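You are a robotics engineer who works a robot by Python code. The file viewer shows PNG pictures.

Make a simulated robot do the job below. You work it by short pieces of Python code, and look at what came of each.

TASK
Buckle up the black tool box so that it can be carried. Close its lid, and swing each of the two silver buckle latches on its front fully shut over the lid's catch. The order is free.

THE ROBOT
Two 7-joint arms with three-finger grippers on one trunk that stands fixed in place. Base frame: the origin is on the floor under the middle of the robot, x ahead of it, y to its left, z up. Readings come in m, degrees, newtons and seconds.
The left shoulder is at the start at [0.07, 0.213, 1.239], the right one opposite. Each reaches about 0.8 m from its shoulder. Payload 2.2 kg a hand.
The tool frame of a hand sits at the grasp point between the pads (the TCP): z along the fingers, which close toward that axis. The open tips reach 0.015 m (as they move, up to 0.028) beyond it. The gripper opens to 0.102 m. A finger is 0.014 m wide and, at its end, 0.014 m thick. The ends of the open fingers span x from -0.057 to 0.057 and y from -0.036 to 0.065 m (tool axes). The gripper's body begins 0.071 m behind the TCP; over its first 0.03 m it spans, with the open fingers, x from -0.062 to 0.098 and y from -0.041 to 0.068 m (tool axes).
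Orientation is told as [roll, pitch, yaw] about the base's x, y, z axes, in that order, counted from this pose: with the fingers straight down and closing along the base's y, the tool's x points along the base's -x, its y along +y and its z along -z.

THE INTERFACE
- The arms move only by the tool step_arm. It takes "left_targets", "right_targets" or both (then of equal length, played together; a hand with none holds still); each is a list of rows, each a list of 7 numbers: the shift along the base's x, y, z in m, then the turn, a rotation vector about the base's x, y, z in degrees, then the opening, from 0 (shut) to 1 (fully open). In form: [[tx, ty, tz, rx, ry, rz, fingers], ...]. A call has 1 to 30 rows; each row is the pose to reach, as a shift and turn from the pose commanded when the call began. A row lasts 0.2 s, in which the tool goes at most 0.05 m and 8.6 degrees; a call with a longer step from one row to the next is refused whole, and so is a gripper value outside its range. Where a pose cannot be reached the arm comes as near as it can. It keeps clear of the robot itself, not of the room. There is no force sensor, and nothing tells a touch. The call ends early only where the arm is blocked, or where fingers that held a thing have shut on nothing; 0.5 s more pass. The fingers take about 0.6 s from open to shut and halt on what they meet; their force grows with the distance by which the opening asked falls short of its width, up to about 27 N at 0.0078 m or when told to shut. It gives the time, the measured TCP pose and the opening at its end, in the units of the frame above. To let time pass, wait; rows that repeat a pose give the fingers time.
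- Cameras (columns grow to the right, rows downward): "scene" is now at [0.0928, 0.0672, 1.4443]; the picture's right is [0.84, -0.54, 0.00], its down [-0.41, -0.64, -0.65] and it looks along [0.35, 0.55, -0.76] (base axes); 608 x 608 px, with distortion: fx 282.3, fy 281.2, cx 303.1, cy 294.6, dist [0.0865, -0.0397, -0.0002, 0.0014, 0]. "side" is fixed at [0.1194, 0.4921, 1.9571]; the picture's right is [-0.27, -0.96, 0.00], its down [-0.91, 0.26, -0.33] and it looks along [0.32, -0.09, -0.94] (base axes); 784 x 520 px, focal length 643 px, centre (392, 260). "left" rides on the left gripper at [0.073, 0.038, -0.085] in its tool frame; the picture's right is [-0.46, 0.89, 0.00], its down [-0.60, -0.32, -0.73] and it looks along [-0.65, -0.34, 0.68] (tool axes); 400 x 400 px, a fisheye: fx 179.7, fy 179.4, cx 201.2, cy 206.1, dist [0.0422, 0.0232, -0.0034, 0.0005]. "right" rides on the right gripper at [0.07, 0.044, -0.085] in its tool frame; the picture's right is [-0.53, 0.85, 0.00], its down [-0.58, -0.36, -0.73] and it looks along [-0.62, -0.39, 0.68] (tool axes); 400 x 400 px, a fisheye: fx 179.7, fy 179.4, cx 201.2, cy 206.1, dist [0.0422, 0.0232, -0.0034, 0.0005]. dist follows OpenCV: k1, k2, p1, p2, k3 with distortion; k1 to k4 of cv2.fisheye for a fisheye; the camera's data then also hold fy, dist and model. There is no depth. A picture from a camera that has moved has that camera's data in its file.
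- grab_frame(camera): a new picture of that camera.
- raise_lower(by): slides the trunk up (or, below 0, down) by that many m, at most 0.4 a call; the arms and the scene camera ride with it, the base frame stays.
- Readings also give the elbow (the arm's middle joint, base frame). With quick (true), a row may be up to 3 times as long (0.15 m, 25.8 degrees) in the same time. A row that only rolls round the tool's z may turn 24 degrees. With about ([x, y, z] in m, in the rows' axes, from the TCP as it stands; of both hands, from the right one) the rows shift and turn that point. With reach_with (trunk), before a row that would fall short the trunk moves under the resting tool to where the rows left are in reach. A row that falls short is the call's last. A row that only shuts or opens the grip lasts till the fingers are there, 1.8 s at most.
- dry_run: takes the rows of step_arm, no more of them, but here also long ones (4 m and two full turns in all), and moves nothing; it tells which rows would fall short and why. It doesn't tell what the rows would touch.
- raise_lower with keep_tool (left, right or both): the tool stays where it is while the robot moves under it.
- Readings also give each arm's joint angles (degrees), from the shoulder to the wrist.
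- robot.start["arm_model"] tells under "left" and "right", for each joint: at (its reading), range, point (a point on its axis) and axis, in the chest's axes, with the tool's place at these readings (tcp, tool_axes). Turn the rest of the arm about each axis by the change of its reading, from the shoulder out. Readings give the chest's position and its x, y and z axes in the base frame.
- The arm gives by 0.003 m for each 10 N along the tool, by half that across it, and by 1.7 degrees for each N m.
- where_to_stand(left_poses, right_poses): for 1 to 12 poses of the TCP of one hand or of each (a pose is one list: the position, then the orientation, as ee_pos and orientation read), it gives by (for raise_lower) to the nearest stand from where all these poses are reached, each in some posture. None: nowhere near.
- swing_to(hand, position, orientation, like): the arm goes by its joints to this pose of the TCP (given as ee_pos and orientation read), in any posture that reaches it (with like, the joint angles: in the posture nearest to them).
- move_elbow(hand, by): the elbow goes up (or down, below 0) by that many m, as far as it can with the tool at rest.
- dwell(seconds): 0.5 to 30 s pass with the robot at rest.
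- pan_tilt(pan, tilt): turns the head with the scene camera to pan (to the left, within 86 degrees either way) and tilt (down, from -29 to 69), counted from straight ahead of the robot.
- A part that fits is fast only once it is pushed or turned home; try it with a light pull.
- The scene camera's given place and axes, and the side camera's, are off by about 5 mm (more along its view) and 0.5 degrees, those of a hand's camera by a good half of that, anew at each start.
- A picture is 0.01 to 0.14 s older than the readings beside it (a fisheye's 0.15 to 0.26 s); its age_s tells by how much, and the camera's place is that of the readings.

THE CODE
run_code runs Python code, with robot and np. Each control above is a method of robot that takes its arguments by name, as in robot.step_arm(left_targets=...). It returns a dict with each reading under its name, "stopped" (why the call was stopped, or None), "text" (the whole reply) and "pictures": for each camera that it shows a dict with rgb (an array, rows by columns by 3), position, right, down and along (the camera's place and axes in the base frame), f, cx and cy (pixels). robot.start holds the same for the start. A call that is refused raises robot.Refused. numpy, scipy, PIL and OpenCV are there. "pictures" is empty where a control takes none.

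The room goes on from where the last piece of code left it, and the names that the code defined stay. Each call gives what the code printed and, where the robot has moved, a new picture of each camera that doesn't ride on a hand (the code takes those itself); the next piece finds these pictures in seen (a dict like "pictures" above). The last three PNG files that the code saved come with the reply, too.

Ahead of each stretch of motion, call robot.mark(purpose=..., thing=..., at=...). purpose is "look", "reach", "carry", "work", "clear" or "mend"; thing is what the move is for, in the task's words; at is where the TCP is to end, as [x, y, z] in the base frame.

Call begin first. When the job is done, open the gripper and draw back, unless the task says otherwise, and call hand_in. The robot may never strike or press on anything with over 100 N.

Request:
begin()

```text
The code runs in /workdir/runs/start0.
t: 0.0
left_ee_pos: [0.3003, 0.326, 1.2904]
left_orientation: [0.0, -0.1, -0.1]
left_grip_width: 0.1
left_joint angles: [8.2, 122.5, 26.4, 113.2, -45.0, 104.4, -145.4]
left_elbow: [0.0707, 0.4607, 1.4158]
right_ee_pos: [0.4121, 0.036, 1.3232]
right_orientation: [-0.1, 0.0, -0.1]
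right_grip_width: 0.0995
right_joint angles: [123.0, 2.0, -76.6, 66.4, -63.0, 114.3, -105.6]
right_elbow: [0.321, -0.1987, 1.4094]
trunk travel left (down, up): [-0.777, 0.163]
chest position: [-0.0003, 0.0003, 1.2383]
chest axes: [[1.0, -0.0004, 0.0], [0.0004, 1.0, 0.0], [0.0, 0.0, 1.0]]
head pan, tilt: [57.6, 49.6]
at 0 s; pictures: scene, side
```

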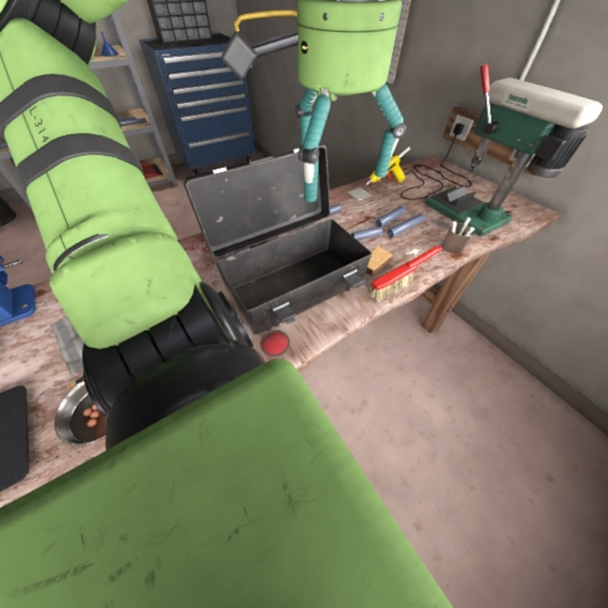

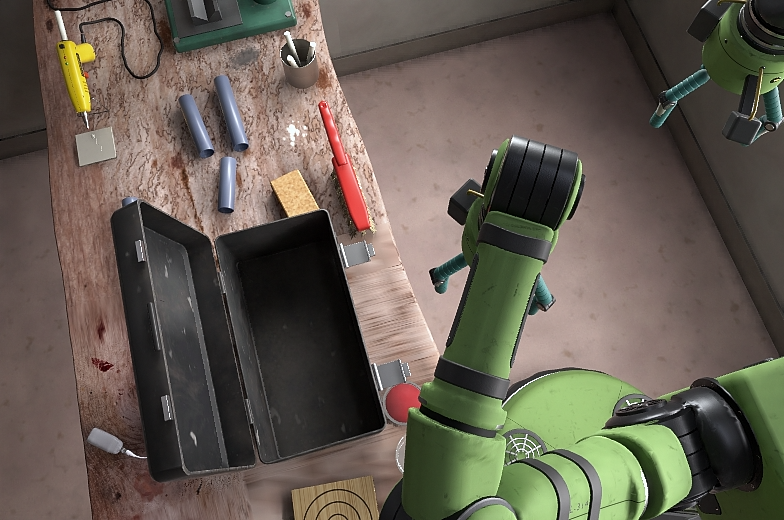

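```python
import cv2, json
from PIL import Image
S=robot.start
print(S.keys())
print(S['text'])
print(S['arm_model'])
for k,p in S['pictures'].items():
    print(k,{a:b for a,b in p.items() if a!='rgb'})
def crop(p,box,s,name):
    im=Image.fromarray(p['rgb'] if isinstance(p,dict) else p).crop(box)
    im=im.resize((int(im.width*s),int(im.height*s)),Image.BICUBIC); im.save(name)
crop(S['pictures']['side'],(80,170,460,510),3,'a.png')
crop(S['pictures']['scene'],(170,130,420,380),4,'b.png')
L=robot.grab_frame(camera='left')
print({a:b for a,b in L['pictures']['left'].items() if a!='rgb'})
crop(L['pictures']['left'],(0,0,400,400),2.5,'c.png')
```

```text
dict_keys(['stopped', 'text', 't', 'left_ee_pos', 'left_orientation', 'left_grip_width', 'left_joint angles', 'left_elbow', 'right_ee_pos', 'right_orientation', 'right_grip_width', 'right_joint angles', 'right_elbow', 'trunk travel left (down, up)', 'chest position', 'chest axes', 'head pan, tilt', 'pictures', 'arm_model'])
t: 0.0
left_ee_pos: [0.3003, 0.326, 1.2904]
left_orientation: [0.0, -0.1, -0.1]
left_grip_width: 0.1
left_joint angles: [8.2, 122.5, 26.4, 113.2, -45.0, 104.4, -145.4]
left_elbow: [0.0707, 0.4607, 1.4158]
right_ee_pos: [0.4121, 0.036, 1.3232]
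right_orientation: [-0.1, 0.0, -0.1]
right_grip_width: 0.0995
right_joint angles: [123.0, 2.0, -76.6, 66.4, -63.0, 114.3, -105.6]
right_elbow: [0.321, -0.1987, 1.4094]
trunk travel left (down, up): [-0.777, 0.163]
chest position: [-0.0003, 0.0003, 1.2383]
chest axes: [[1.0, -0.0004, 0.0], [0.0004, 1.0, 0.0], [0.0, 0.0, 1.0]]
head pan, tilt: [57.6, 49.6]
{'left': {'at': [8.17, 122.48, 26.37, 113.16, -44.98, 104.4, -145.37], 'range': [[-66.0, 170.0], [-23.0, 147.0], [-147.0, 147.0], [2.0, 144.0], [-164.0, 164.0], [-115.0, 115.0], [-172.0, 172.0]], 'point': [[0.07, 0.1462, 0.0], [0.07, 0.2133, 0.0], [0.0631, 0.2896, 0.0481], [0.071, 0.4608, 0.1746], [0.1493, 0.4313, 0.2165], [0.3001, 0.327, 0.2636], [0.3001, 0.327, 0.2086]], 'axis': [[0.0, -1.0, 0.0], [0.9899, 0.0, 0.142], [0.0763, -0.8435, -0.5316], [0.547, 0.4812, -0.685], [-0.7965, 0.5511, -0.2488], [0.5691, 0.8222, -0.0006], [0.0002, 0.0005, 1.0]], 'slides': [False, False, False, False, False, False, False], 'tcp': [0.3, 0.3269, 0.0501], 'tool_axes': [[-1.0, 0.0011, 0.0002], [0.0011, 1.0, -0.0005], [-0.0002, -0.0005, -1.0]]}, 'right': {'at': [123.01, 1.96, -76.61, 66.38, -62.99, 114.34, -105.63], 'range': [[-66.0, 170.0], [-23.0, 147.0], [-147.0, 147.0], [2.0, 144.0], [-164.0, 164.0], [-115.0, 115.0], [-172.0, 172.0]], 'point': [[0.07, -0.1462, 0.0], [0.07, -0.2133, 0.0], [0.1458, -0.2164, 0.0493], [0.32, -0.1957, 0.1703], [0.365, -0.1296, 0.219], [0.4116, 0.0364, 0.2971], [0.4116, 0.0365, 0.2421]], 'axis': [[0.0, -1.0, 0.0], [0.5448, 0.0, -0.8386], [0.8381, -0.0342, 0.5444], [-0.5366, -0.2314, 0.8115], [0.2458, 0.8771, 0.4127], [-0.9629, 0.2699, 0.0], [0.0002, 0.0006, -1.0]], 'slides': [False, False, False, False, False, False, False], 'tcp': [0.4116, 0.0365, 0.0836], 'tool_axes': [[-1.0, 0.0005, -0.0002], [0.0005, 1.0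, 0.0006], [0.0002, 0.0006, -1.0]]}}
scene {'position': array([0.0928, 0.0672, 1.4443]), 'right': array([ 0.8438, -0.5367,  0.    ]), 'down': array([-0.4084, -0.6421, -0.6488]), 'along': array([ 0.3482,  0.5474, -0.761 ]), 'f': 282.3, 'cx': 303.1, 'cy': 294.6, 'fy': 281.2, 'dist': array([ 0.0865, -0.0397, -0.0002,  0.0014,  0.    ]), 'model': 'radial', 'age_s': 0.046}
right {'position': array([0.3436, 0.0798, 1.4077]), 'right': array([5.344e-01, 8.452e-01, 2.000e-04]), 'down': array([ 0.5769, -0.3649,  0.7308]), 'along': array([ 0.6177, -0.3904, -0.6826]), 'f': 179.7, 'cx': 201.2, 'cy': 206.1, 'fy': 179.4, 'dist': array([ 0.0422,  0.0232, -0.0034,  0.0005]), 'model': 'fisheye', 'age_s': 0.176}
left {'position': array([0.2277, 0.3636, 1.3728]), 'right': array([4.659e-01, 8.848e-01, 5.000e-04]), 'down': array([ 0.6038, -0.3184,  0.7307]), 'along': array([ 0.6468, -0.3401, -0.6826]), 'f': 179.7, 'cx': 201.2, 'cy': 206.1, 'fy': 179.4, 'dist': array([ 0.0422,  0.0232, -0.0034,  0.0005]), 'model': 'fisheye', 'age_s': 0.233}
side {'position': array([0.1194, 0.4921, 1.9571]), 'right': array([-0.2725, -0.9622,  0.    ]), 'down': array([-0.9081,  0.2572, -0.3305]), 'along': array([ 0.318 , -0.0901, -0.9438]), 'f': 643.4, 'cx': 392.0, 'cy': 260.0, 'age_s': 0.095}
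{'position': array([0.2277, 0.3636, 1.3728]), 'right': array([4.659e-01, 8.848e-01, 5.000e-04]), 'down': array([ 0.6038, -0.3184,  0.7307]), 'along': array([ 0.6468, -0.3401, -0.6826]), 'f': 179.7, 'cx': 201.2, 'cy': 206.1, 'fy': 179.4, 'dist': array([ 0.0422,  0.0232, -0.0034,  0.0005]), 'model': 'fisheye', 'age_s': 0.233}
at 0 s; pictures: a.png, b.png, c.png
```

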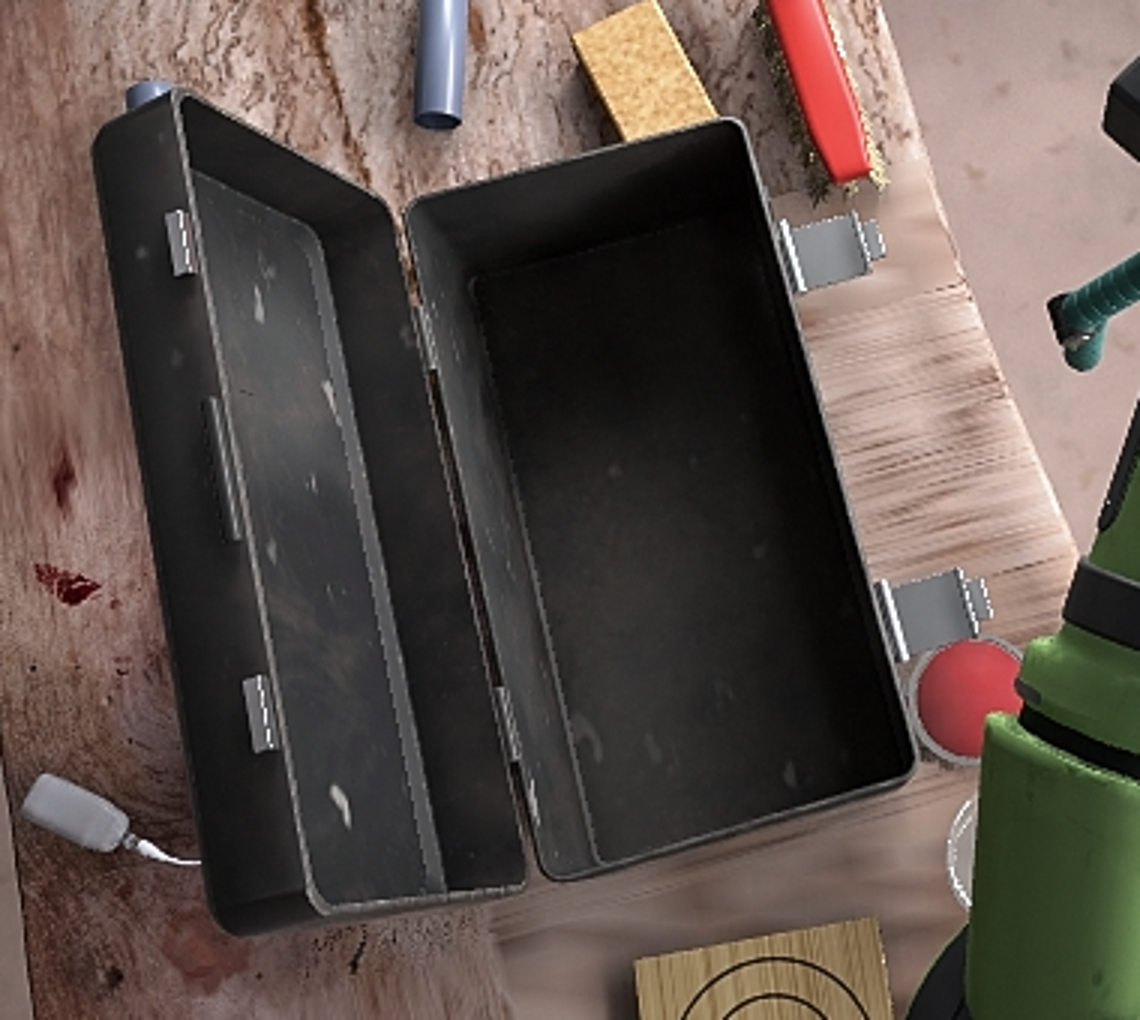

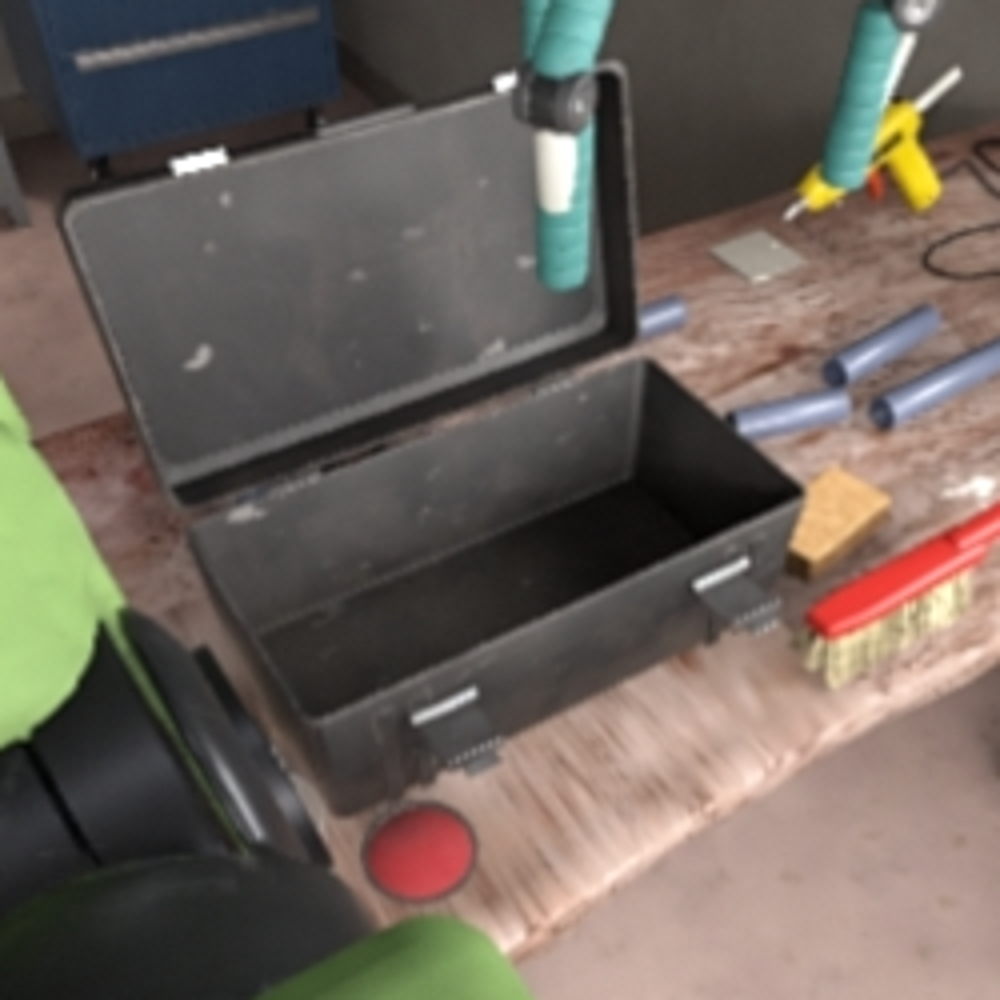

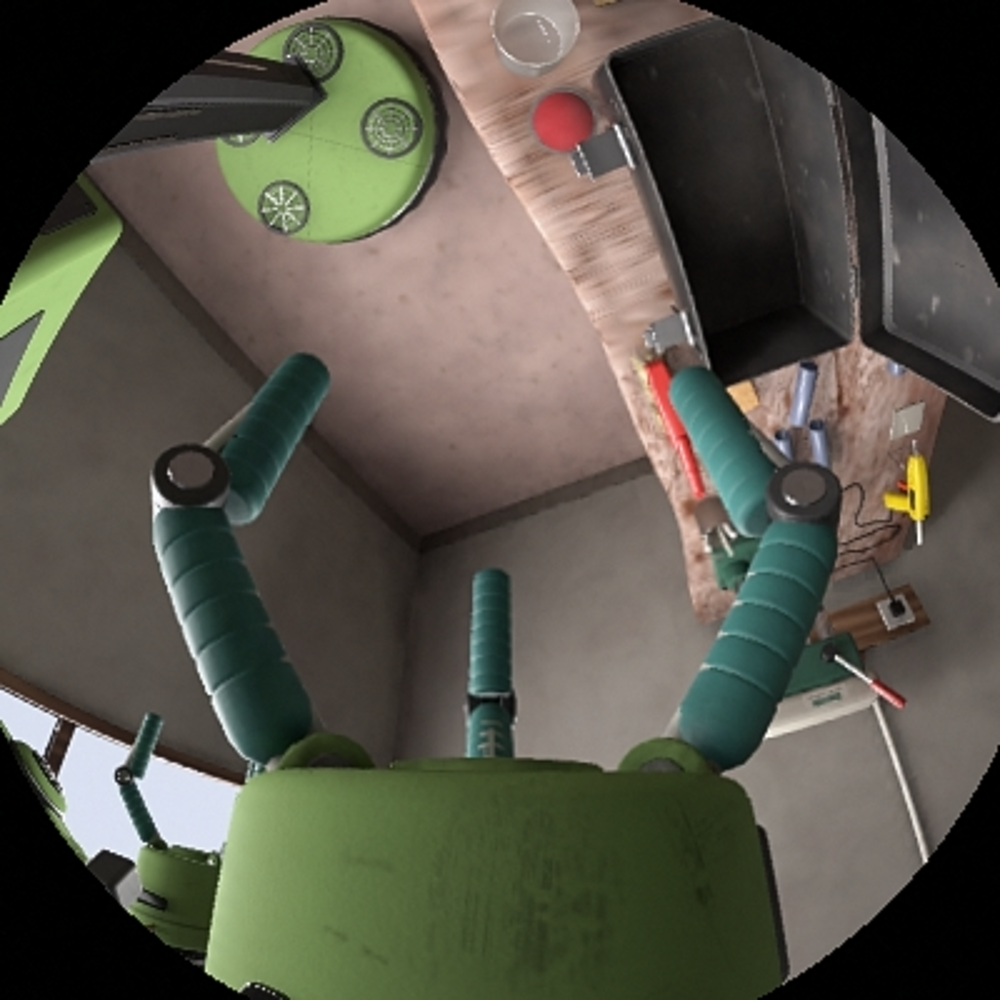

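```python
from scipy.spatial.transform import Rotation as Rot
np.set_printoptions(precision=4,suppress=True)
def KK(p): return np.array([[p['f'],0,p['cx']],[0,p.get('fy',p['f']),p['cy']],[0,0,1.]])
def RR(p): return np.array([p['right'],p['down'],p['along']])
def ray(p,u,v):
    pt=np.array([[[u,v]]],float)
    m=p.get('model')
    if m=='fisheye': x=cv2.fisheye.undistortPoints(pt,KK(p),np.array(p['dist']))[0,0]
    elif m: x=cv2.undistortPoints(pt,KK(p),np.array(p['dist']))[0,0]
    else: x=np.array([(u-p['cx'])/p['f'],(v-p['cy'])/p['f']])
    d=RR(p).T@np.array([x[0],x[1],1]); return np.array(p['position']),d/np.linalg.norm(d)
def proj(p,X):
    X=np.atleast_2d(np.array(X,float)); c=(X-p['position'])@RR(p).T
    m=p.get('model')
    if m=='fisheye':
        r=np.hypot(c[:,0],c[:,1]); th=np.arctan2(r,c[:,2]); k=p['dist']
        td=th*(1+k[0]*th**2+k[1]*th**4+k[2]*th**6+k[3]*th**8)
        return np.stack([p['f']*td*c[:,0]/r+p['cx'],p['fy']*td*c[:,1]/r+p['cy']],1)
    return cv2.projectPoints(c,np.zeros(3),np.zeros(3),KK(p),np.array(p['dist']) if m else None)[0][:,0]
def tri(*obs):
    A=np.zeros((3,3));b=np.zeros(3);rs=[]
    for p,u,v in obs:
        o,d=ray(p,u,v);M=np.eye(3)-np.outer(d,d);A+=M;b+=M@o;rs.append((o,M))
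    X=np.linalg.solve(A,b);return X,[round(float(np.linalg.norm(M@(X-o))),4) for o,M in rs]
def onz(p,u,v,z):
    o,d=ray(p,u,v);return o+d*(z-o[2])/d[2]
sd=S['pictures']['side'];sc=S['pictures']['scene'];lf=L['pictures']['left']
A=lambda u,v:(sd,80+u/3-.5+.5/3,170+v/3-.5+.5/3)
B=lambda u,v:(sc,170+u/4-.5+.5/4,130+v/4-.5+.5/4)
C=lambda u,v:(lf,u/2.5-.3,v/2.5-.3)
pts={'rim FL':[A(912,775),B(312,722),C(605,58)],
'rim FR':[A(738,120),B(803,492),C(712,385)],
'rim BR':[A(405,205),B(645,360),C(853,342)],
'rim BL':[A(545,878),B(190,527)],
'lid top R':[A(178,92),B(622,65)],
'lid top L':[A(318,910),B(65,208)],
'catch L':[A(265,712),B(200,160)],
'latchL hinge':[A(890,620),B(445,705),C(625,147)],
'latchR hinge':[A(792,255),B(722,573),C(686,325)],
'latchL tip':[A(987,598),B(484,768),C(577,163)],
'latchR tip':[A(882,238),B(768,628),C(647,340)],
'ball':[A(972,700),B(420,852),C(562,121)],
'plate':[(sd,96,146),B(757,255),C(907,421)],
}
for k,o in pts.items(): print(k,*tri(*o))
R=robot.grab_frame(camera='right');rt=R['pictures']['right']
crop(rt,(0,0,400,400),2.5,'c.png')
crop(sd,(325,225,395,285),12,'a.png')
crop(lf,(205,25,305,165),8,'b.png')
```

```text
rim FL [0.2029 0.4786 0.9097] [0.0036, 0.0035, 0.005]
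rim FR [0.5881 0.4787 0.9052] [0.0085, 0.0066, 0.0092]
rim BR [0.5968 0.6816 0.8979] [0.0041, 0.005, 0.0022]
rim BL [0.2048 0.6783 0.911 ] [0.0022, 0.0022]
lid top R [0.5941 0.7396 1.1039] [0.0012, 0.0012]
lid top L [0.2026 0.7359 1.1118] [0.0009, 0.0009]
catch L [0.2876 0.7431 1.1154] [0.0014, 0.0014]
latchL hinge [0.2873 0.4687 0.8805] [0.0046, 0.005, 0.0042]
latchR hinge [0.5094 0.4688 0.8765] [0.0068, 0.004, 0.0064]
latchL tip [0.2839 0.4156 0.8797] [0.0048, 0.0048, 0.0009]
latchR tip [0.5084 0.4156 0.8718] [0.0055, 0.0045, 0.0026]
ball [0.2422 0.4325 0.7938] [0.0048, 0.0051, 0.004]
plate [0.9166 0.8996 0.7821] [0.0041, 0.0058, 0.0044]
at 0 s; pictures: c.png, a.png, b.png
```

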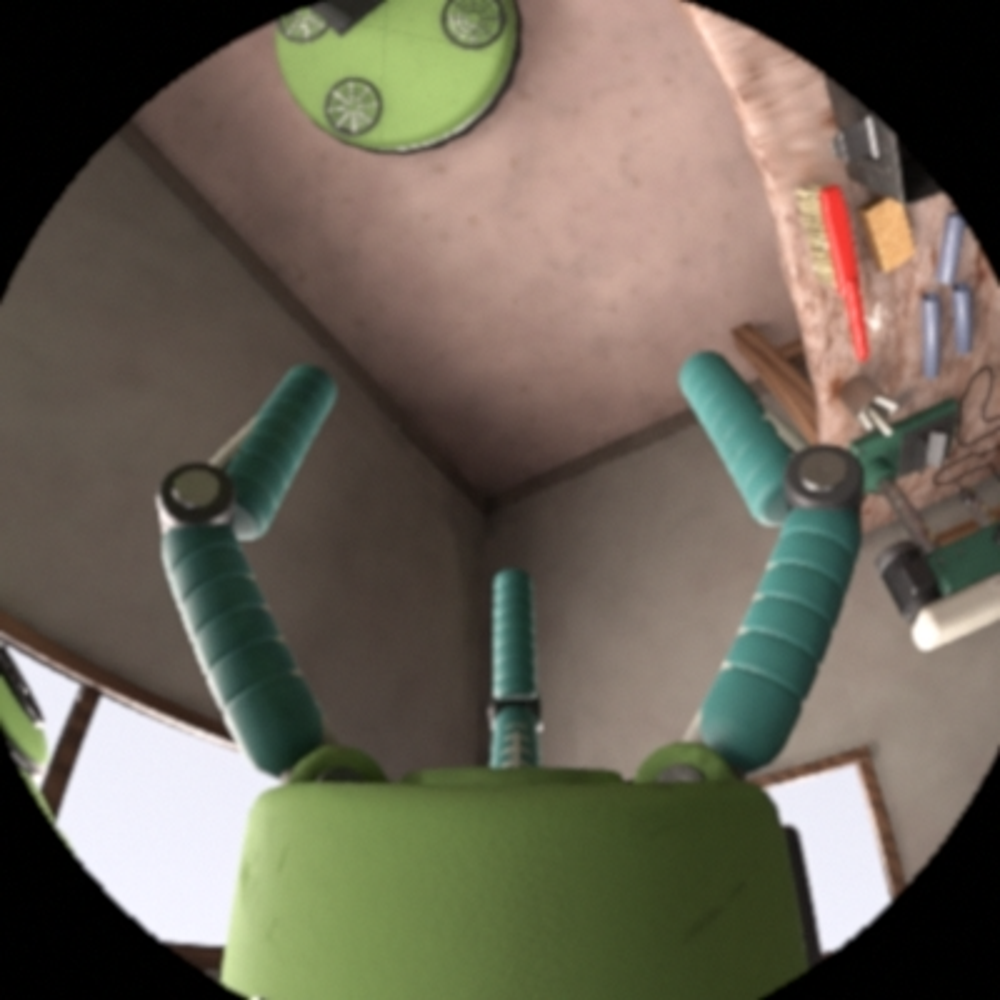

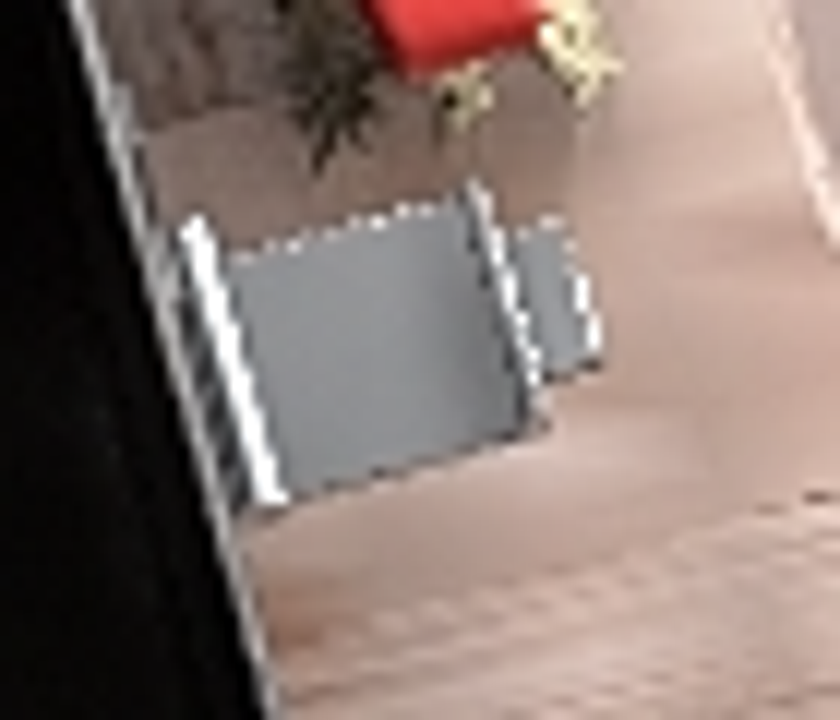

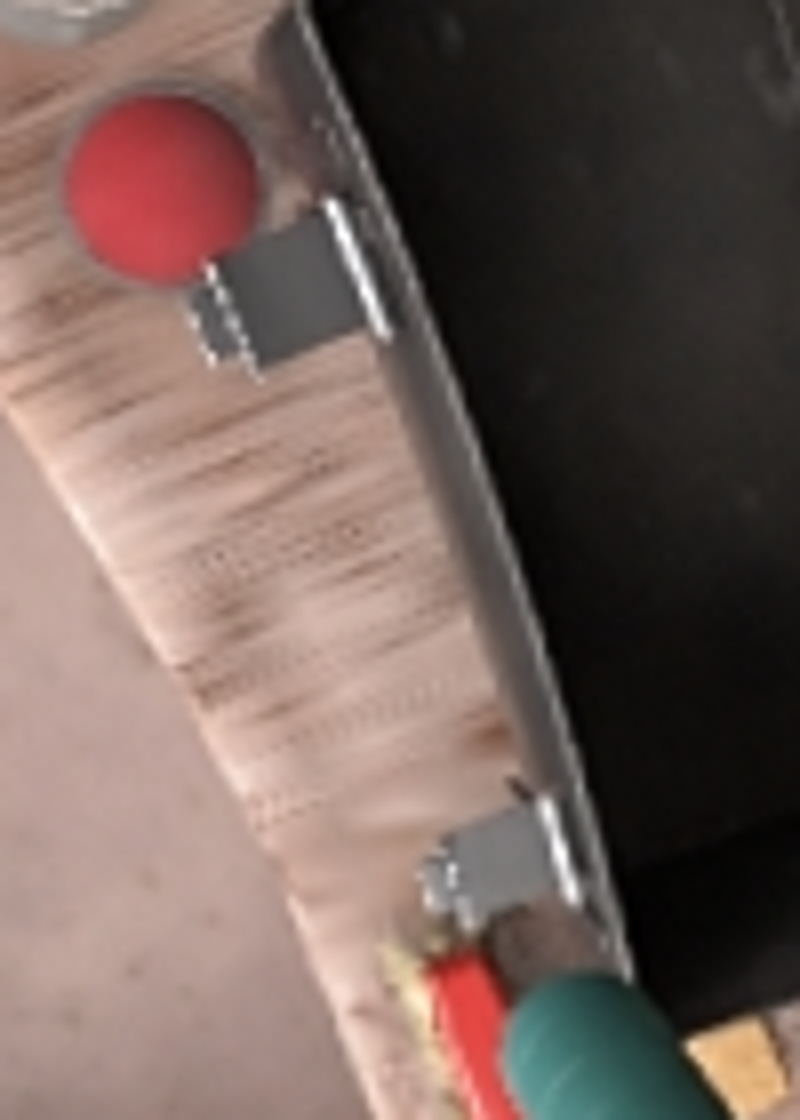

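```python
D=lambda u,v:(rt,u/2.5-.3,v/2.5-.3)
print('brush end',*tri(A(850,178),B(818,620),C(656,365),D(831,189)))
print('latchR hinge',*tri(A(792,255),B(722,573),C(686,325),D(871,137)))
for uv in [(1075,550),(880,60)]: print('edge',onz(*A(*uv),0.785))
print('edge',onz(*B(520,955),0.785),onz(*B(990,665),0.785))
print('box bottom FL',onz(*B(340,812),0.785),onz(*B(340,812),0.775))
# lid plane geometry
H=np.array([0,0.684,0.906]);th=np.radians(105)
e=np.array([0,-np.cos(th),np.sin(th)]);n=np.array([0,np.sin(th),np.cos(th)])
def onplane(p,u,v,P,N):
    o,d=ray(p,u,v);return o+d*((P-o)@N)/(d@N)
for nm,uv in [('rim',(245,500)),('top',(148,520)),('tab1',(210,398)),('tab2',(236,540)),('cR',(180,242)),('cL',(260,712))]:
    X=onplane(*A(*uv),H+0.208*e,e);print(nm,X,(X-H)@n)
crop(sd,(120,225,200,435),5,'a.png')
crop(sc,(180,135,340,215),7,'b.png')
crop(lf,(170,0,290,90),8,'c.png')
```

```text
brush end [0.5666 0.421  0.84  ] [0.0029, 0.0051, 0.0038, 0.0023]
latchR hinge [0.5102 0.4691 0.8761] [0.0062, 0.0043, 0.0069, 0.0016]
edge [0.3171 0.3482 0.785 ]
edge [0.6686 0.3761 0.785 ]
edge [0.2567 0.3411 0.785 ] [0.6817 0.3527 0.785 ]
box bottom FL [0.2084 0.4967 0.785 ] [0.2101 0.5032 0.775 ]
rim [0.3858 0.739  1.1066] 0.0012133154042021969
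top [0.3926 0.7865 1.0939] 0.050356870979479953
tab1 [0.4381 0.7476 1.1043] 0.01006358730313136
tab2 [0.3695 0.7463 1.1046] 0.00878140425979638
cR [0.518  0.7497 1.1037] 0.012283049597736935
cL [0.2919 0.7483 1.1041] 0.010826959383555141
at 0 s; pictures: a.png, b.png, c.png
```

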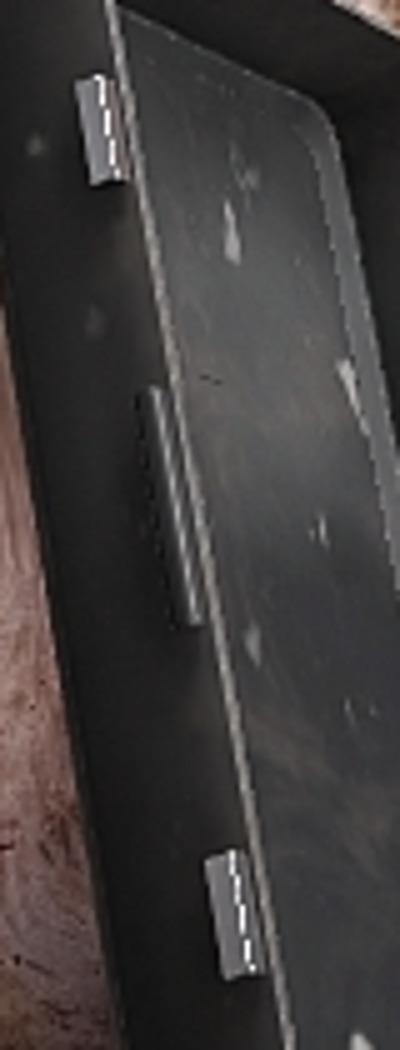

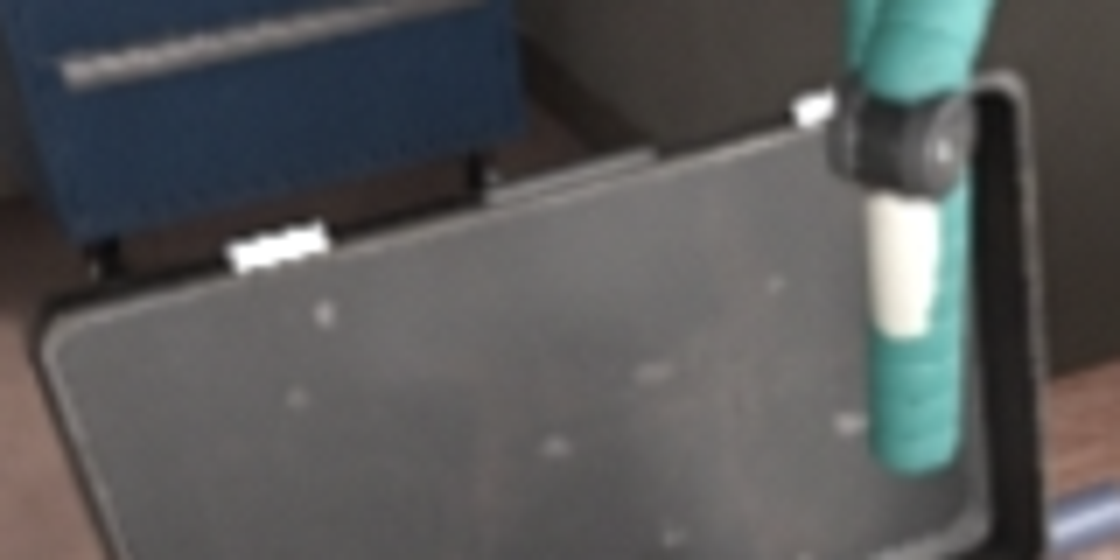

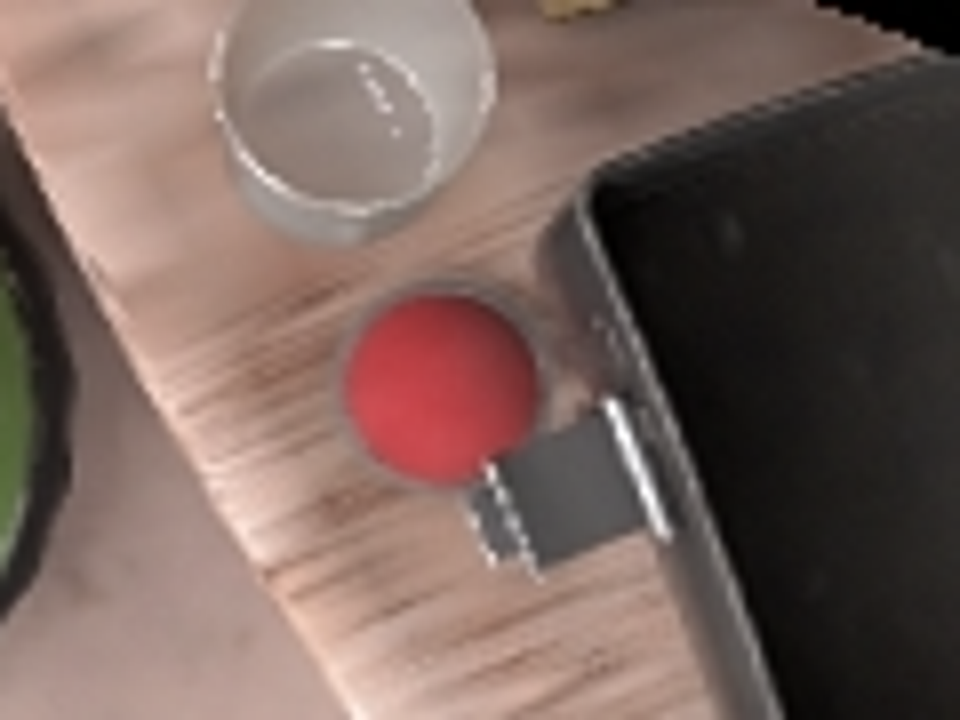

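```python
R0=np.diag([-1.,1,-1])
def ori2R(o): return Rot.from_euler('xyz',o,degrees=True).as_matrix()@R0
def R2ori(R): return Rot.from_matrix(R@R0.T).as_euler('xyz',degrees=True)
def tilt(phi,yaw=0,roll=0): return Rot.from_euler('z',yaw,degrees=True).as_matrix()@Rot.from_euler('x',phi,degrees=True).as_matrix()@R0@Rot.from_euler('z',roll,degrees=True).as_matrix()
cmd={'p':np.array(S['left_ee_pos']),'R':ori2R(S['left_orientation']),'g':1.0}
def rows_of(poses):
    return [[*map(float,p-cmd['p']),*map(float,Rot.from_matrix(R@cmd['R'].T).as_rotvec(degrees=True)),float(g)] for p,R,g in poses]
def lidpose(th,phi,g,x0=0.375,yt=0.013,eng=-0.005,Lr=0.207):
    t=np.radians(th);e=np.array([0,-np.cos(t),np.sin(t)]);n=np.array([0,np.sin(t),np.cos(t)])
    M=H+Lr*e+0.025*n;M[0]=x0
    R=tilt(phi);b=np.radians(phi-90+th)
    return M-yt*R[:,1]-(eng-0.025*abs(np.sin(b)))*R[:,2],R,g
P=[lidpose(105,22,1)]
P=[(P[0][0]-0.08*P[0][1][:,2],P[0][1],1)]+P
for th in [90,75,60,45,30,15,5]: P.append(lidpose(th,np.interp(th,[5,75,105],[70,28,22]),.85))
P+=[(np.array([.375,.40,.96]),tilt(70),.85),(np.array([.51,.38,.87]),tilt(70),0),(np.array([.51,.44,.92]),tilt(70),0),(np.array([.287,.37,.87]),tilt(70),0),(np.array([.287,.44,.92]),tilt(70),0)]
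for p in P: print(p[0],R2ori(p[1]))
r=robot.dry_run(left_targets=rows_of(P));print(r)
```

```text
[0.375  0.7272 1.1502] [22.  0.  0.]
[0.375  0.7572 1.076 ] [22.  0.  0.]
[0.375  0.7038 1.0934] [25.  0.  0.]
[0.375  0.6481 1.0969] [28.  0.  0.]
[0.375  0.5966 1.0835] [37.  0.  0.]
[0.375  0.5502 1.0569] [46.  0.  0.]
[0.375  0.5157 1.0164] [55.  0.  0.]
[0.375  0.4936 0.9678] [64.  0.  0.]
[0.375  0.4863 0.9328] [70.  0.  0.]
[0.375 0.4   0.96 ] [70.  0.  0.]
[0.51 0.38 0.87] [70.  0.  0.]
[0.51 0.44 0.92] [70.  0.  0.]
[0.287 0.37  0.87 ] [70.  0.  0.]
[0.287 0.44  0.92 ] [70.  0.  0.]
{'stopped': None, 'text': 'left hand would fall short: row 1, 2, 3, 4, 5 (row 1: joint 6, 7 at its end (1 is at the shoulder); short by 0.224 m and 12.0 degrees; another posture of the arm reaches the last pose; with reach_with the robot looks for a place from which the rows are in reach)', 'left hand would fall short': 'row 1, 2, 3, 4, 5 (row 1: joint 6, 7 at its end (1 is at the shoulder); short by 0.224 m and 12.0 degrees; another posture of the arm reaches the last pose; with reach_with the robot looks for a place from which the rows are in reach)', 'pictures': {}}
at 0 s; pictures: scene, side
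```

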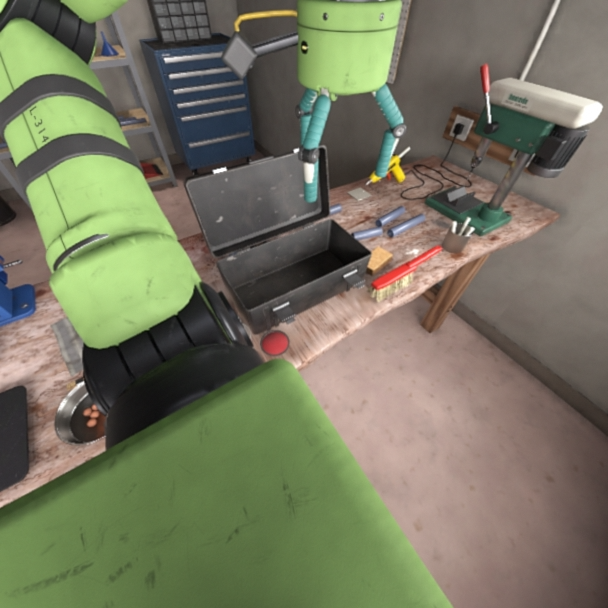

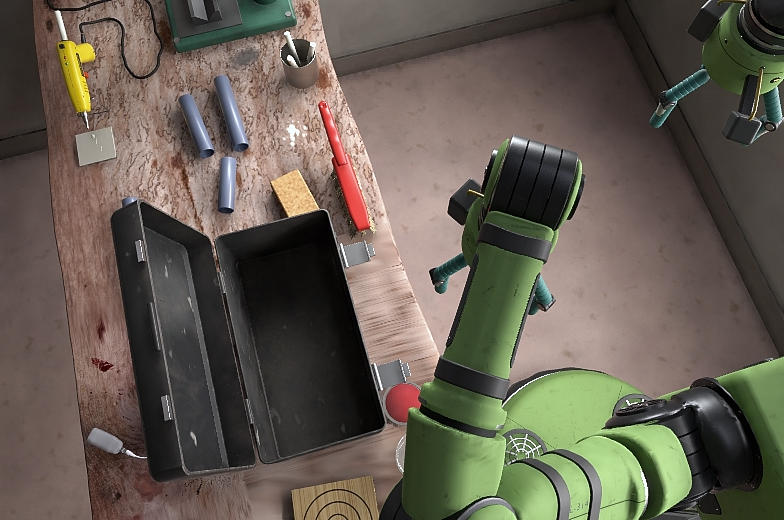

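```python
from scipy.optimize import least_squares
AM=S['arm_model']['left'];q0=np.array(AM['at']);rng=np.array(AM['range'])
def fk(q,cz=1.2383):
    T=np.eye(3);t=np.zeros(3);pts=[]
    for i in range(7):
        a=np.array(AM['axis'][i]);p=np.array(AM['point'][i])
        pts.append(T@p+t)
        Ri=Rot.from_rotvec(a/np.linalg.norm(a)*np.radians(q[i]-q0[i])).as_matrix()
        t=t+T@(p-Ri@p);T=T@Ri
    c=np.array([0,0,cz])
    return T@np.array(AM['tcp'])+t+c,T@np.array(AM['tool_axes']).T,np.array(pts)+c
def ik(p,R,qs,cz=1.2383,wc=0.0003):
    mid=rng.mean(1);hw=(rng[:,1]-rng[:,0])/2
    def f(q):
        a,b,_=fk(q,cz)
        return np.r_[(a-p)*10,Rot.from_matrix(b@R.T).as_rotvec()*2,(q-qs)*0.0005,0.03*((q-mid)/hw)**5]
    s=least_squares(f,np.clip(qs,rng[:,0]+.1,rng[:,1]-.1),bounds=(rng[:,0],rng[:,1]))
    return s.x,np.linalg.norm(s.fun[:3])/10
def lidpose(th,phi,g,x0=0.39,yt=-0.013,eng=-0.005,Lr=0.207,roll=-60):
    t=np.radians(th);e=np.array([0,-np.cos(t),np.sin(t)]);n=np.array([0,np.sin(t),np.cos(t)])
    M=H+Lr*e+0.025*n;M[0]=x0
    R=tilt(phi);b=np.radians(phi-90+th)
    return M-yt*R[:,1]-(eng-0.025*abs(np.sin(b)))*R[:,2],tilt(phi,0,roll),g
for roll in (-60,-120,-180):
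    P=[lidpose(105,24,1,roll=roll)]
    P=[(np.array([.35,.53,1.24]),tilt(12,0,roll/2),1),(P[0][0]-0.08*P[0][1][:,2],P[0][1],1)]+P
    for th in [90,75,60,45,30,15,5]: P.append(lidpose(th,np.interp(th,[5,75,105],[70,28,24]),.85,roll=roll))
    Rl=tilt(70,0,roll)
    P+=[(np.array([.375,.40,.96]),Rl,.85),(np.array([.51,.38,.87]),Rl,0),(np.array([.51,.44,.92]),Rl,0),(np.array([.287,.37,.87]),Rl,0),(np.array([.287,.44,.92]),Rl,0)]
    print(roll,robot.dry_run(left_targets=rows_of(P))['text'])
    if roll==-60:
        q=q0
        for p,R_,g in P:
            q,er=ik(p,R_,q);print(p,q.round(),round(er,4),fk(q)[2][3])
```

```text
-60 left hand would fall short: row 10, 11, 12, 13, 14, 15 (row 10: joint 1, 2 at its end (1 is at the shoulder); short by 0.016 m and 3.0 degrees; another posture of the arm reaches the last pose; with reach_with the robot looks for a place from which the rows are in reach)
[0.35 0.53 1.24] [   8.  122.   -1.   92.  -70.   97. -150.] 0.0 [0.0749 0.469  1.4006]
[0.39   0.7495 1.1589] [ -36.  119.    8.   41.  -70.   74. -155.] 0.0003 [0.183  0.4739 1.3434]
[0.39   0.782  1.0858] [ -61.  119.   16.   25.  -58.   67. -163.] 0.0008 [0.2159 0.4743 1.2869]
[0.39   0.7277 1.1044] [ -29.  118.   -4.   60.  -75.   65. -141.] 0.0001 [0.1618 0.4808 1.3469]
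[0.39   0.671  1.1091] [ -16.  121.  -11.   79.  -83.   65. -125.] 0.0 [0.1387 0.475  1.3745]
[0.39   0.6174 1.0992] [ -14.  124.  -11.   98.  -98.   68. -102.] 0.0 [0.1374 0.4677 1.3882]
[0.39   0.5682 1.0756] [ -24.  125.   -4.  110. -110.   76.  -81.] 0.0 [0.1651 0.4613 1.3838]
[0.39   0.5306 1.0377] [ -42.  129.    6.  115. -117.   84.  -63.] 0.0 [0.2191 0.4456 1.3629]
[0.39   0.505  0.9911] [ -61.  137.   14.  113. -120.   91.  -48.] 0.0001 [0.2796 0.4159 1.3207]
[0.39   0.4952 0.9572] [ -66.  147.    8.  112. -116.   84.  -39.] 0.0123 [0.3145 0.3743 1.3159]
[0.375 0.4   0.96 ] [ -66.  147.   21.  122. -110.   95.  -34.] 0.027 [0.3171 0.3688 1.319 ]
[0.51 0.38 0.87] [ -66.  147.   21.  106. -115.   71.  -49.] 0.0895 [0.317  0.369  1.3188]
[0.51 0.44 0.92] [ -66.  147.   18.  100. -115.   76.  -53.] 0.0579 [0.3166 0.3699 1.3182]
[0.287 0.37  0.87 ] [ -66.  147.   12.  133. -114.   80.  -21.] 0.0695 [0.3154 0.3725 1.3168]
[0.287 0.44  0.92 ] [ -66.  147.    6.  131. -118.   85.  -20.] 0.0334 [0.314  0.3752 1.3156]
-120 left hand would fall short: row 10, 11, 12, 13, 14, 15 (row 10: joint 1, 2 at its end (1 is at the shoulder); short by 0.016 m and 3.0 degrees; another posture of the arm reaches the last pose; with reach_with the robot looks for a place from which the rows are in reach)
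-180 left hand would fall short: row 2, 10, 11, 12, 13, 14, 15 (row 2: joint 7 at its end (1 is at the shoulder); short by 0.175 m and 199.0 degrees; another posture of the arm reaches the last pose; with reach_with the robot looks for a place from which the rows are in reach)
at 0 s; pictures: scene, side
```

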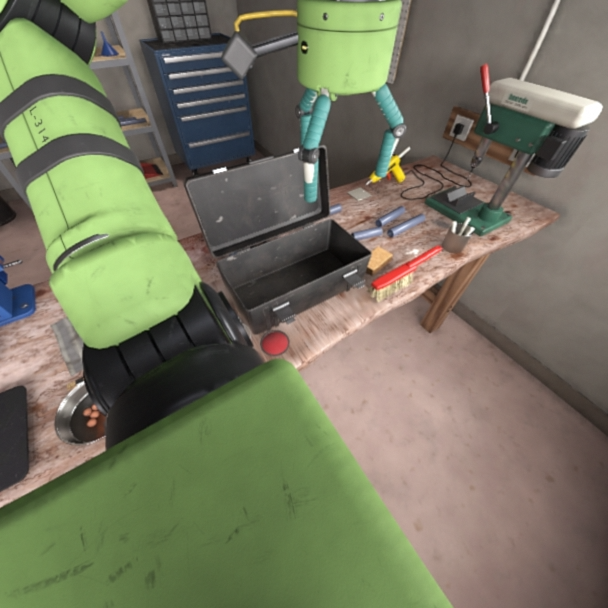

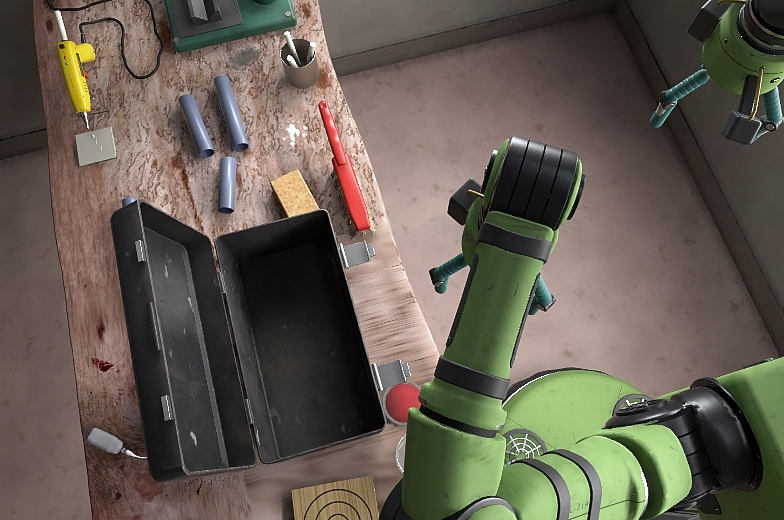

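```python
def mkpath(roll,yt,phe=65,phl=65,x0=0.39):
    P=[lidpose(105,25,1,roll=roll,yt=yt,x0=x0)]
    P=[(P[0][0]-0.08*P[0][1][:,2],P[0][1],1)]+P
    for th in [90,75,60,45,30,15,5]: P.append(lidpose(th,np.interp(th,[5,75,105],[phe,28,25]),.85,roll=roll,yt=yt,x0=x0))
    Rl=tilt(phl,0,roll)
    P+=[(np.array([.39,.42,.96]),Rl,.85),(np.array([.51,.38,.87]),Rl,0),(np.array([.51,.44,.92]),Rl,0),(np.array([.287,.37,.87]),Rl,0),(np.array([.287,.44,.92]),Rl,0)]
    return P
for qs in ([90,60,-90,40,-70,70,-150],[90,60,-90,40,110,-70,30]):
  for roll,yt in ((-60,-.013),(-120,.013)):
    q=np.array(qs,float);print(roll)
    for p,R_,g in mkpath(roll,yt):
        q,er=ik(p,R_,q);print(p,q.round(),round(er,4),fk(q)[2][3])
print('glass',onz(lf,170+350/8,70/8,0.88),onz(lf,170+215/8,70/8,0.88),tri((lf,170+495/8,80/8),A(950,850)))
```

```text
-60
[0.39   0.7486 1.1584] [ 117.   73. -102.   44. -116.   91. -154.] 0.0001 [0.174  0.4941 1.2838]
[0.39   0.7824 1.0859] [ 102.   69. -101.   27. -107.   77. -160.] 0.0002 [0.2026 0.4847 1.2603]
[0.39   0.7278 1.1043] [ 108.   81.  -99.   60. -116.   88. -142.] 0.0001 [0.1433 0.5066 1.2565]
[0.39   0.671  1.1091] [ 108.   86.  -99.   79. -118.   96. -130.] 0.0 [0.1206 0.5117 1.2505]
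[0.39   0.6171 1.0993] [ 105.   87. -100.   98. -124.  100. -115.] 0.0 [0.1123 0.5131 1.2448]
[0.39   0.5685 1.0751] [ 101.   85. -104.  110. -130.  105. -100.] 0.0 [0.1255 0.511  1.2423]
[0.39   0.532  1.0361] [  97.   78. -112.  115. -136.  108.  -85.] 0.0 [0.1574 0.5033 1.2383]
[0.39   0.5071 0.9891] [  92.   68. -122.  113. -140.  110.  -70.] 0.0 [0.2038 0.4849 1.2287]
[0.39   0.4977 0.955 ] [  89.   61. -128.  109. -140.  110.  -60.] 0.0 [0.2374 0.4648 1.2164]
[0.39 0.42 0.96] [  94.   46. -135.  112. -125.  113.  -46.] 0.0001 [0.2948 0.4162 1.2327]
[0.51 0.38 0.87] [  76.   22. -127.   65. -125.   99.  -62.] 0.0001 [0.3445 0.3072 1.1511]
[0.51 0.44 0.92] [  83.   34. -127.   74. -129.  100.  -66.] 0.0 [0.3291 0.3623 1.1896]
[0.287 0.37  0.87 ] [  77.   35. -140.  116. -121.  112.  -18.] 0.0001 [0.3161 0.3712 1.1592]
[0.287 0.44  0.92 ] [  88.   53. -144.  126. -132.  114.  -30.] 0.0001 [0.265  0.4431 1.2082]
-120
[0.39   0.725  1.1474] [ 110.   78.  -93.   56. -119.   95.  -88.] 0.0001 [0.1547 0.5027 1.2671]
[0.39   0.7588 1.0749] [  99.   77.  -95.   45. -112.   81.  -90.] 0.0 [0.1674 0.4998 1.2505]
[0.39   0.7046 1.0927] [ 101.   84.  -94.   69. -117.   90.  -77.] 0.0 [0.1309 0.5098 1.2485]
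[0.39   0.6481 1.0969] [ 102.   87.  -93.   85. -118.   97.  -65.] 0.0 [0.1152 0.5127 1.2458]
[0.39   0.5961 1.084 ] [  99.   87.  -96.  102. -124.  101.  -50.] 0.0 [0.1137 0.513  1.2421]
[0.39   0.5497 1.0571] [  96.   83. -102.  112. -131.  105.  -35.] 0.0 [0.1331 0.5095 1.2389]
[0.39   0.5159 1.0156] [  93.   76. -111.  115. -136.  108.  -20.] 0.0 [0.1701 0.4991 1.2327]
[0.39   0.494  0.9667] [  89.   65. -122.  112. -139.  109.   -5.] 0.0 [0.2187 0.4765 1.2198]
[0.39   0.4868 0.9314] [  85.   57. -128.  106. -139.  109.    3.] 0.0 [0.251  0.4537 1.2041]
[0.39 0.42 0.96] [  94.   46. -135.  112. -125.  113.   14.] 0.0001 [0.2951 0.4159 1.2333]
[0.51 0.38 0.87] [  76.   22. -127.   65. -125.   99.   -2.] 0.0001 [0.3445 0.3071 1.1513]
[0.51 0.44 0.92] [  83.   34. -127.   74. -129.  100.   -6.] 0.0 [0.3292 0.3623 1.1897]
[0.287 0.37  0.87 ] [  77.   35. -140.  116. -121.  112.   42.] 0.0001 [0.3161 0.3712 1.1592]
[0.287 0.44  0.92 ] [  88.   53. -144.  126. -132.  114.   30.] 0.0001 [0.265  0.4431 1.2082]
-60
[0.39   0.7486 1.1584] [115.  73. -99.  43.  63. -91.  26.] 0.0001 [0.1746 0.4942 1.282 ]
[0.39   0.7824 1.0859] [100.  69. -97.  27.  71. -78.  19.] 0.0001 [0.2034 0.4845 1.2584]
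[0.39   0.7278 1.1043] [104.  81. -95.  60.  63. -89.  37.] 0.0001 [0.1437 0.5067 1.2541]
[0.39   0.671  1.1091] [105.  86. -94.  79.  61. -96.  50.] 0.0 [0.1209 0.5117 1.2492]
[0.39   0.6171 1.0993] [ 102.   87.  -96.   98.   55. -101.   65.] 0.0 [0.1124 0.5132 1.2441]
[0.39   0.5685 1.0751] [  98.   85. -100.  110.   49. -105.   80.] 0.0 [0.1254 0.5111 1.2409]
[0.39   0.532  1.0361] [  94.   79. -108.  115.   43. -108.   95.] 0.0 [0.1565 0.5035 1.2348]
[0.39   0.5071 0.9891] [  89.   69. -117.  113.   39. -111.  109.] 0.0001 [0.2003 0.4862 1.2219]
[0.39   0.4977 0.955 ] [  85.   62. -122.  109.   37. -111.  117.] 0.0001 [0.231  0.468  1.2074]
[0.39 0.42 0.96] [  92.   47. -132.  112.   54. -115.  133.] 0.0001 [0.2906 0.4205 1.2259]
[0.51 0.38 0.87] [  75.   23. -124.   65.   52. -101.  117.] 0.0001 [0.3417 0.3107 1.1464]
[0.51 0.44 0.92] [  81.   35. -123.   74.   49. -101.  113.] 0.0 [0.3254 0.3664 1.1831]
[0.287 0.37  0.87 ] [  75.   37. -136.  116.   56. -115.  160.] 0.0001 [0.3076 0.3799 1.1515]
[0.287 0.44  0.92 ] [  86.   54. -142.  126.   47. -115.  149.] 0.0001 [0.2595 0.447  1.2036]
-120
[0.39   0.725  1.1474] [109.  78. -92.  56.  61. -95.  92.] 0.0001 [0.1549 0.5027 1.2665]
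[0.39   0.7588 1.0749] [ 98.  77. -93.  45.  67. -81.  90.] 0.0 [0.1675 0.4998 1.2495]
[0.39   0.7046 1.0927] [100.  84. -92.  69.  63. -90. 103.] 0.0 [0.131  0.5098 1.2478]
[0.39   0.6481 1.0969] [100.  87. -92.  85.  62. -97. 115.] 0.0 [0.1153 0.5127 1.2453]
[0.39   0.5961 1.084 ] [  97.   87.  -94.  102.   56. -101.  130.] 0.0 [0.1137 0.513  1.2417]
[0.39   0.5497 1.0571] [  93.   83.  -99.  112.   49. -105.  145.] 0.0 [0.133  0.5096 1.2373]
[0.39   0.5159 1.0156] [  86.   76. -104.  115.   42. -109.  159.] 0.0001 [0.1677 0.4997 1.2252]
[0.39   0.494  0.9667] [  75.   67. -105.  112.   35. -113.  169.] 0.0001 [0.2045 0.4812 1.195 ]
[0.39   0.4868 0.9314] [  65.   62. -101.  106.   28. -115.  172.] 0.0012 [0.2183 0.4662 1.1621]
[0.39 0.42 0.96] [  79.   59. -110.  113.   40. -115.  172.] 0.0239 [0.2432 0.4576 1.1933]
[0.51 0.38 0.87] [  64.   27. -102.   65.   33. -108.  169.] 0.0 [0.3191 0.3272 1.1091]
[0.51 0.44 0.92] [  68.   39.  -98.   74.   30. -109.  163.] 0.0001 [0.301  0.3817 1.1381]
[0.287 0.37  0.87 ] [  12.   60.  -61.  124.    2. -115.  172.] 0.0419 [0.1181 0.4619 1.0721]
[0.287 0.44  0.92 ] [  23.   75.  -66.  130.   15. -115.  172.] 0.0271 [0.1215 0.4969 1.1451]
glass [0.1468 0.4376 0.88  ] [0.13   0.4047 0.88  ] (array([0.1653, 0.4725, 0.8791]), [0.0008, 0.0008])
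at 0 s; pictures: none, as the robot has not moved
```

```python
pg=np.array([0.39,0.725,1.20]);Rg=tilt(25,0,-60)
qg,er=ik(pg,Rg,np.array([115,76,-98,45,-116,91,-150.]));print(qg,er,R2ori(Rg))
for s in np.linspace(0,1,11):
    a,b,c=fk(q0+(qg-q0)*s);print(a,b[:,2],c[3],c[5])
```

```text
[ 123.4611   73.1272 -102.3168   49.0538 -118.7172   98.7045 -152.1545] 2.843288625725928e-05 [ 13.1243 -21.469   57.5014]
[0.3    0.3269 1.2884] [-0.0002 -0.0005 -1.    ] [0.071  0.4608 1.4129] [0.3001 0.327  1.5019]
[0.3161 0.3897 1.294 ] [ 0.132  -0.0534 -0.9898] [0.0473 0.4775 1.3846] [0.288  0.4012 1.5053]
[0.3251 0.4526 1.2856] [ 0.2315 -0.083  -0.9693] [0.0344 0.4915 1.3526] [0.2758 0.4704 1.4925]
[0.3321 0.5092 1.2635] [ 0.2935 -0.0955 -0.9512] [0.0324 0.5024 1.3203] [0.2695 0.5296 1.4666]
[0.341  0.5556 1.2319] [ 0.319  -0.0943 -0.9431] [0.0409 0.5101 1.2913] [0.2729 0.5758 1.4332]
[0.3535 0.5913 1.1974] [ 0.3121 -0.0775 -0.9469] [0.0579 0.5144 1.2685] [0.2869 0.6078 1.3995]
[0.3688 0.6184 1.1672] [ 0.2791 -0.039  -0.9595] [0.081  0.5156 1.2544] [0.3092 0.6268 1.372 ]
[0.3842 0.6415 1.1478] [ 0.2267  0.0292 -0.9735] [0.1069 0.5137 1.2503] [0.3358 0.6353 1.3556]
[0.3959 0.6653 1.1445] [ 0.1613  0.1323 -0.978 ] [0.1323 0.5092 1.2565] [0.3615 0.6371 1.3533]
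[0.3996 0.693  1.1612] [ 0.0864  0.2678 -0.9596] [0.1538 0.5024 1.2723] [0.3812 0.6359 1.3661]
[0.39  0.725 1.2  ] [ 0.0001  0.4227 -0.9063] [0.1688 0.4937 1.2962] [0.39   0.6348 1.3935]
at 0 s; pictures: none, as the robot has not moved
```

```python
pg=np.array([0.39,0.705,1.215])
qg,er=ik(pg,Rg,np.array([115,78,-95,50,-116,98,-150.]));print(qg,er)
print(np.array([fk(q0+(qg-q0)*s)[0] for s in np.linspace(.5,1,6)]))
robot.mark(purpose='reach',thing='lid of the black tool box',at=pg.tolist())
r=robot.swing_to(hand='left',position=pg.tolist(),orientation=R2ori(Rg).tolist(),like=qg.tolist());print(r['text'])
cmd.update(p=pg,R=Rg)
l1=robot.grab_frame(camera='left')['pictures']['left'];crop(l1,(0,0,400,400),2.5,'c.png')
```

```text
[ 125.1399   74.1273 -100.7888   55.0492 -119.8515  103.4127 -149.0993] 3.739825234692924e-05
[[0.3462 0.582  1.2045]
 [0.3618 0.6075 1.1776]
 [0.3781 0.629  1.1612]
 [0.3913 0.6508 1.16  ]
 [0.397  0.6759 1.1774]
 [0.39   0.705  1.215 ]]
t: 4.3
left_ee_pos: [0.3896, 0.7055, 1.215]
left_orientation: [13.1, -21.5, 57.4]
left_grip_width: 0.1
left_joint angles: [121.6, 74.6, -95.9, 55.5, -121.6, 104.1, -149.4]
left_elbow: [0.1634, 0.4949, 1.2928]
right_ee_pos: [0.412, 0.0359, 1.3231]
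right_orientation: [-0.1, 0.0, -0.1]
right_grip_width: 0.0995
right_joint angles: [122.9, 2.1, -76.8, 66.7, -62.9, 114.1, -105.5]
right_elbow: [0.321, -0.1987, 1.4094]
trunk travel left (down, up): [-0.777, 0.163]
chest position: [-0.0002, -0.0004, 1.2406]
chest axes: [[1.0, 0.0, 0.0001], [0.0, 1.0, 0.0], [-0.0001, 0.0, 1.0]]
head pan, tilt: [57.6, 49.6]
at 4 s; pictures: scene, side, c.png
```

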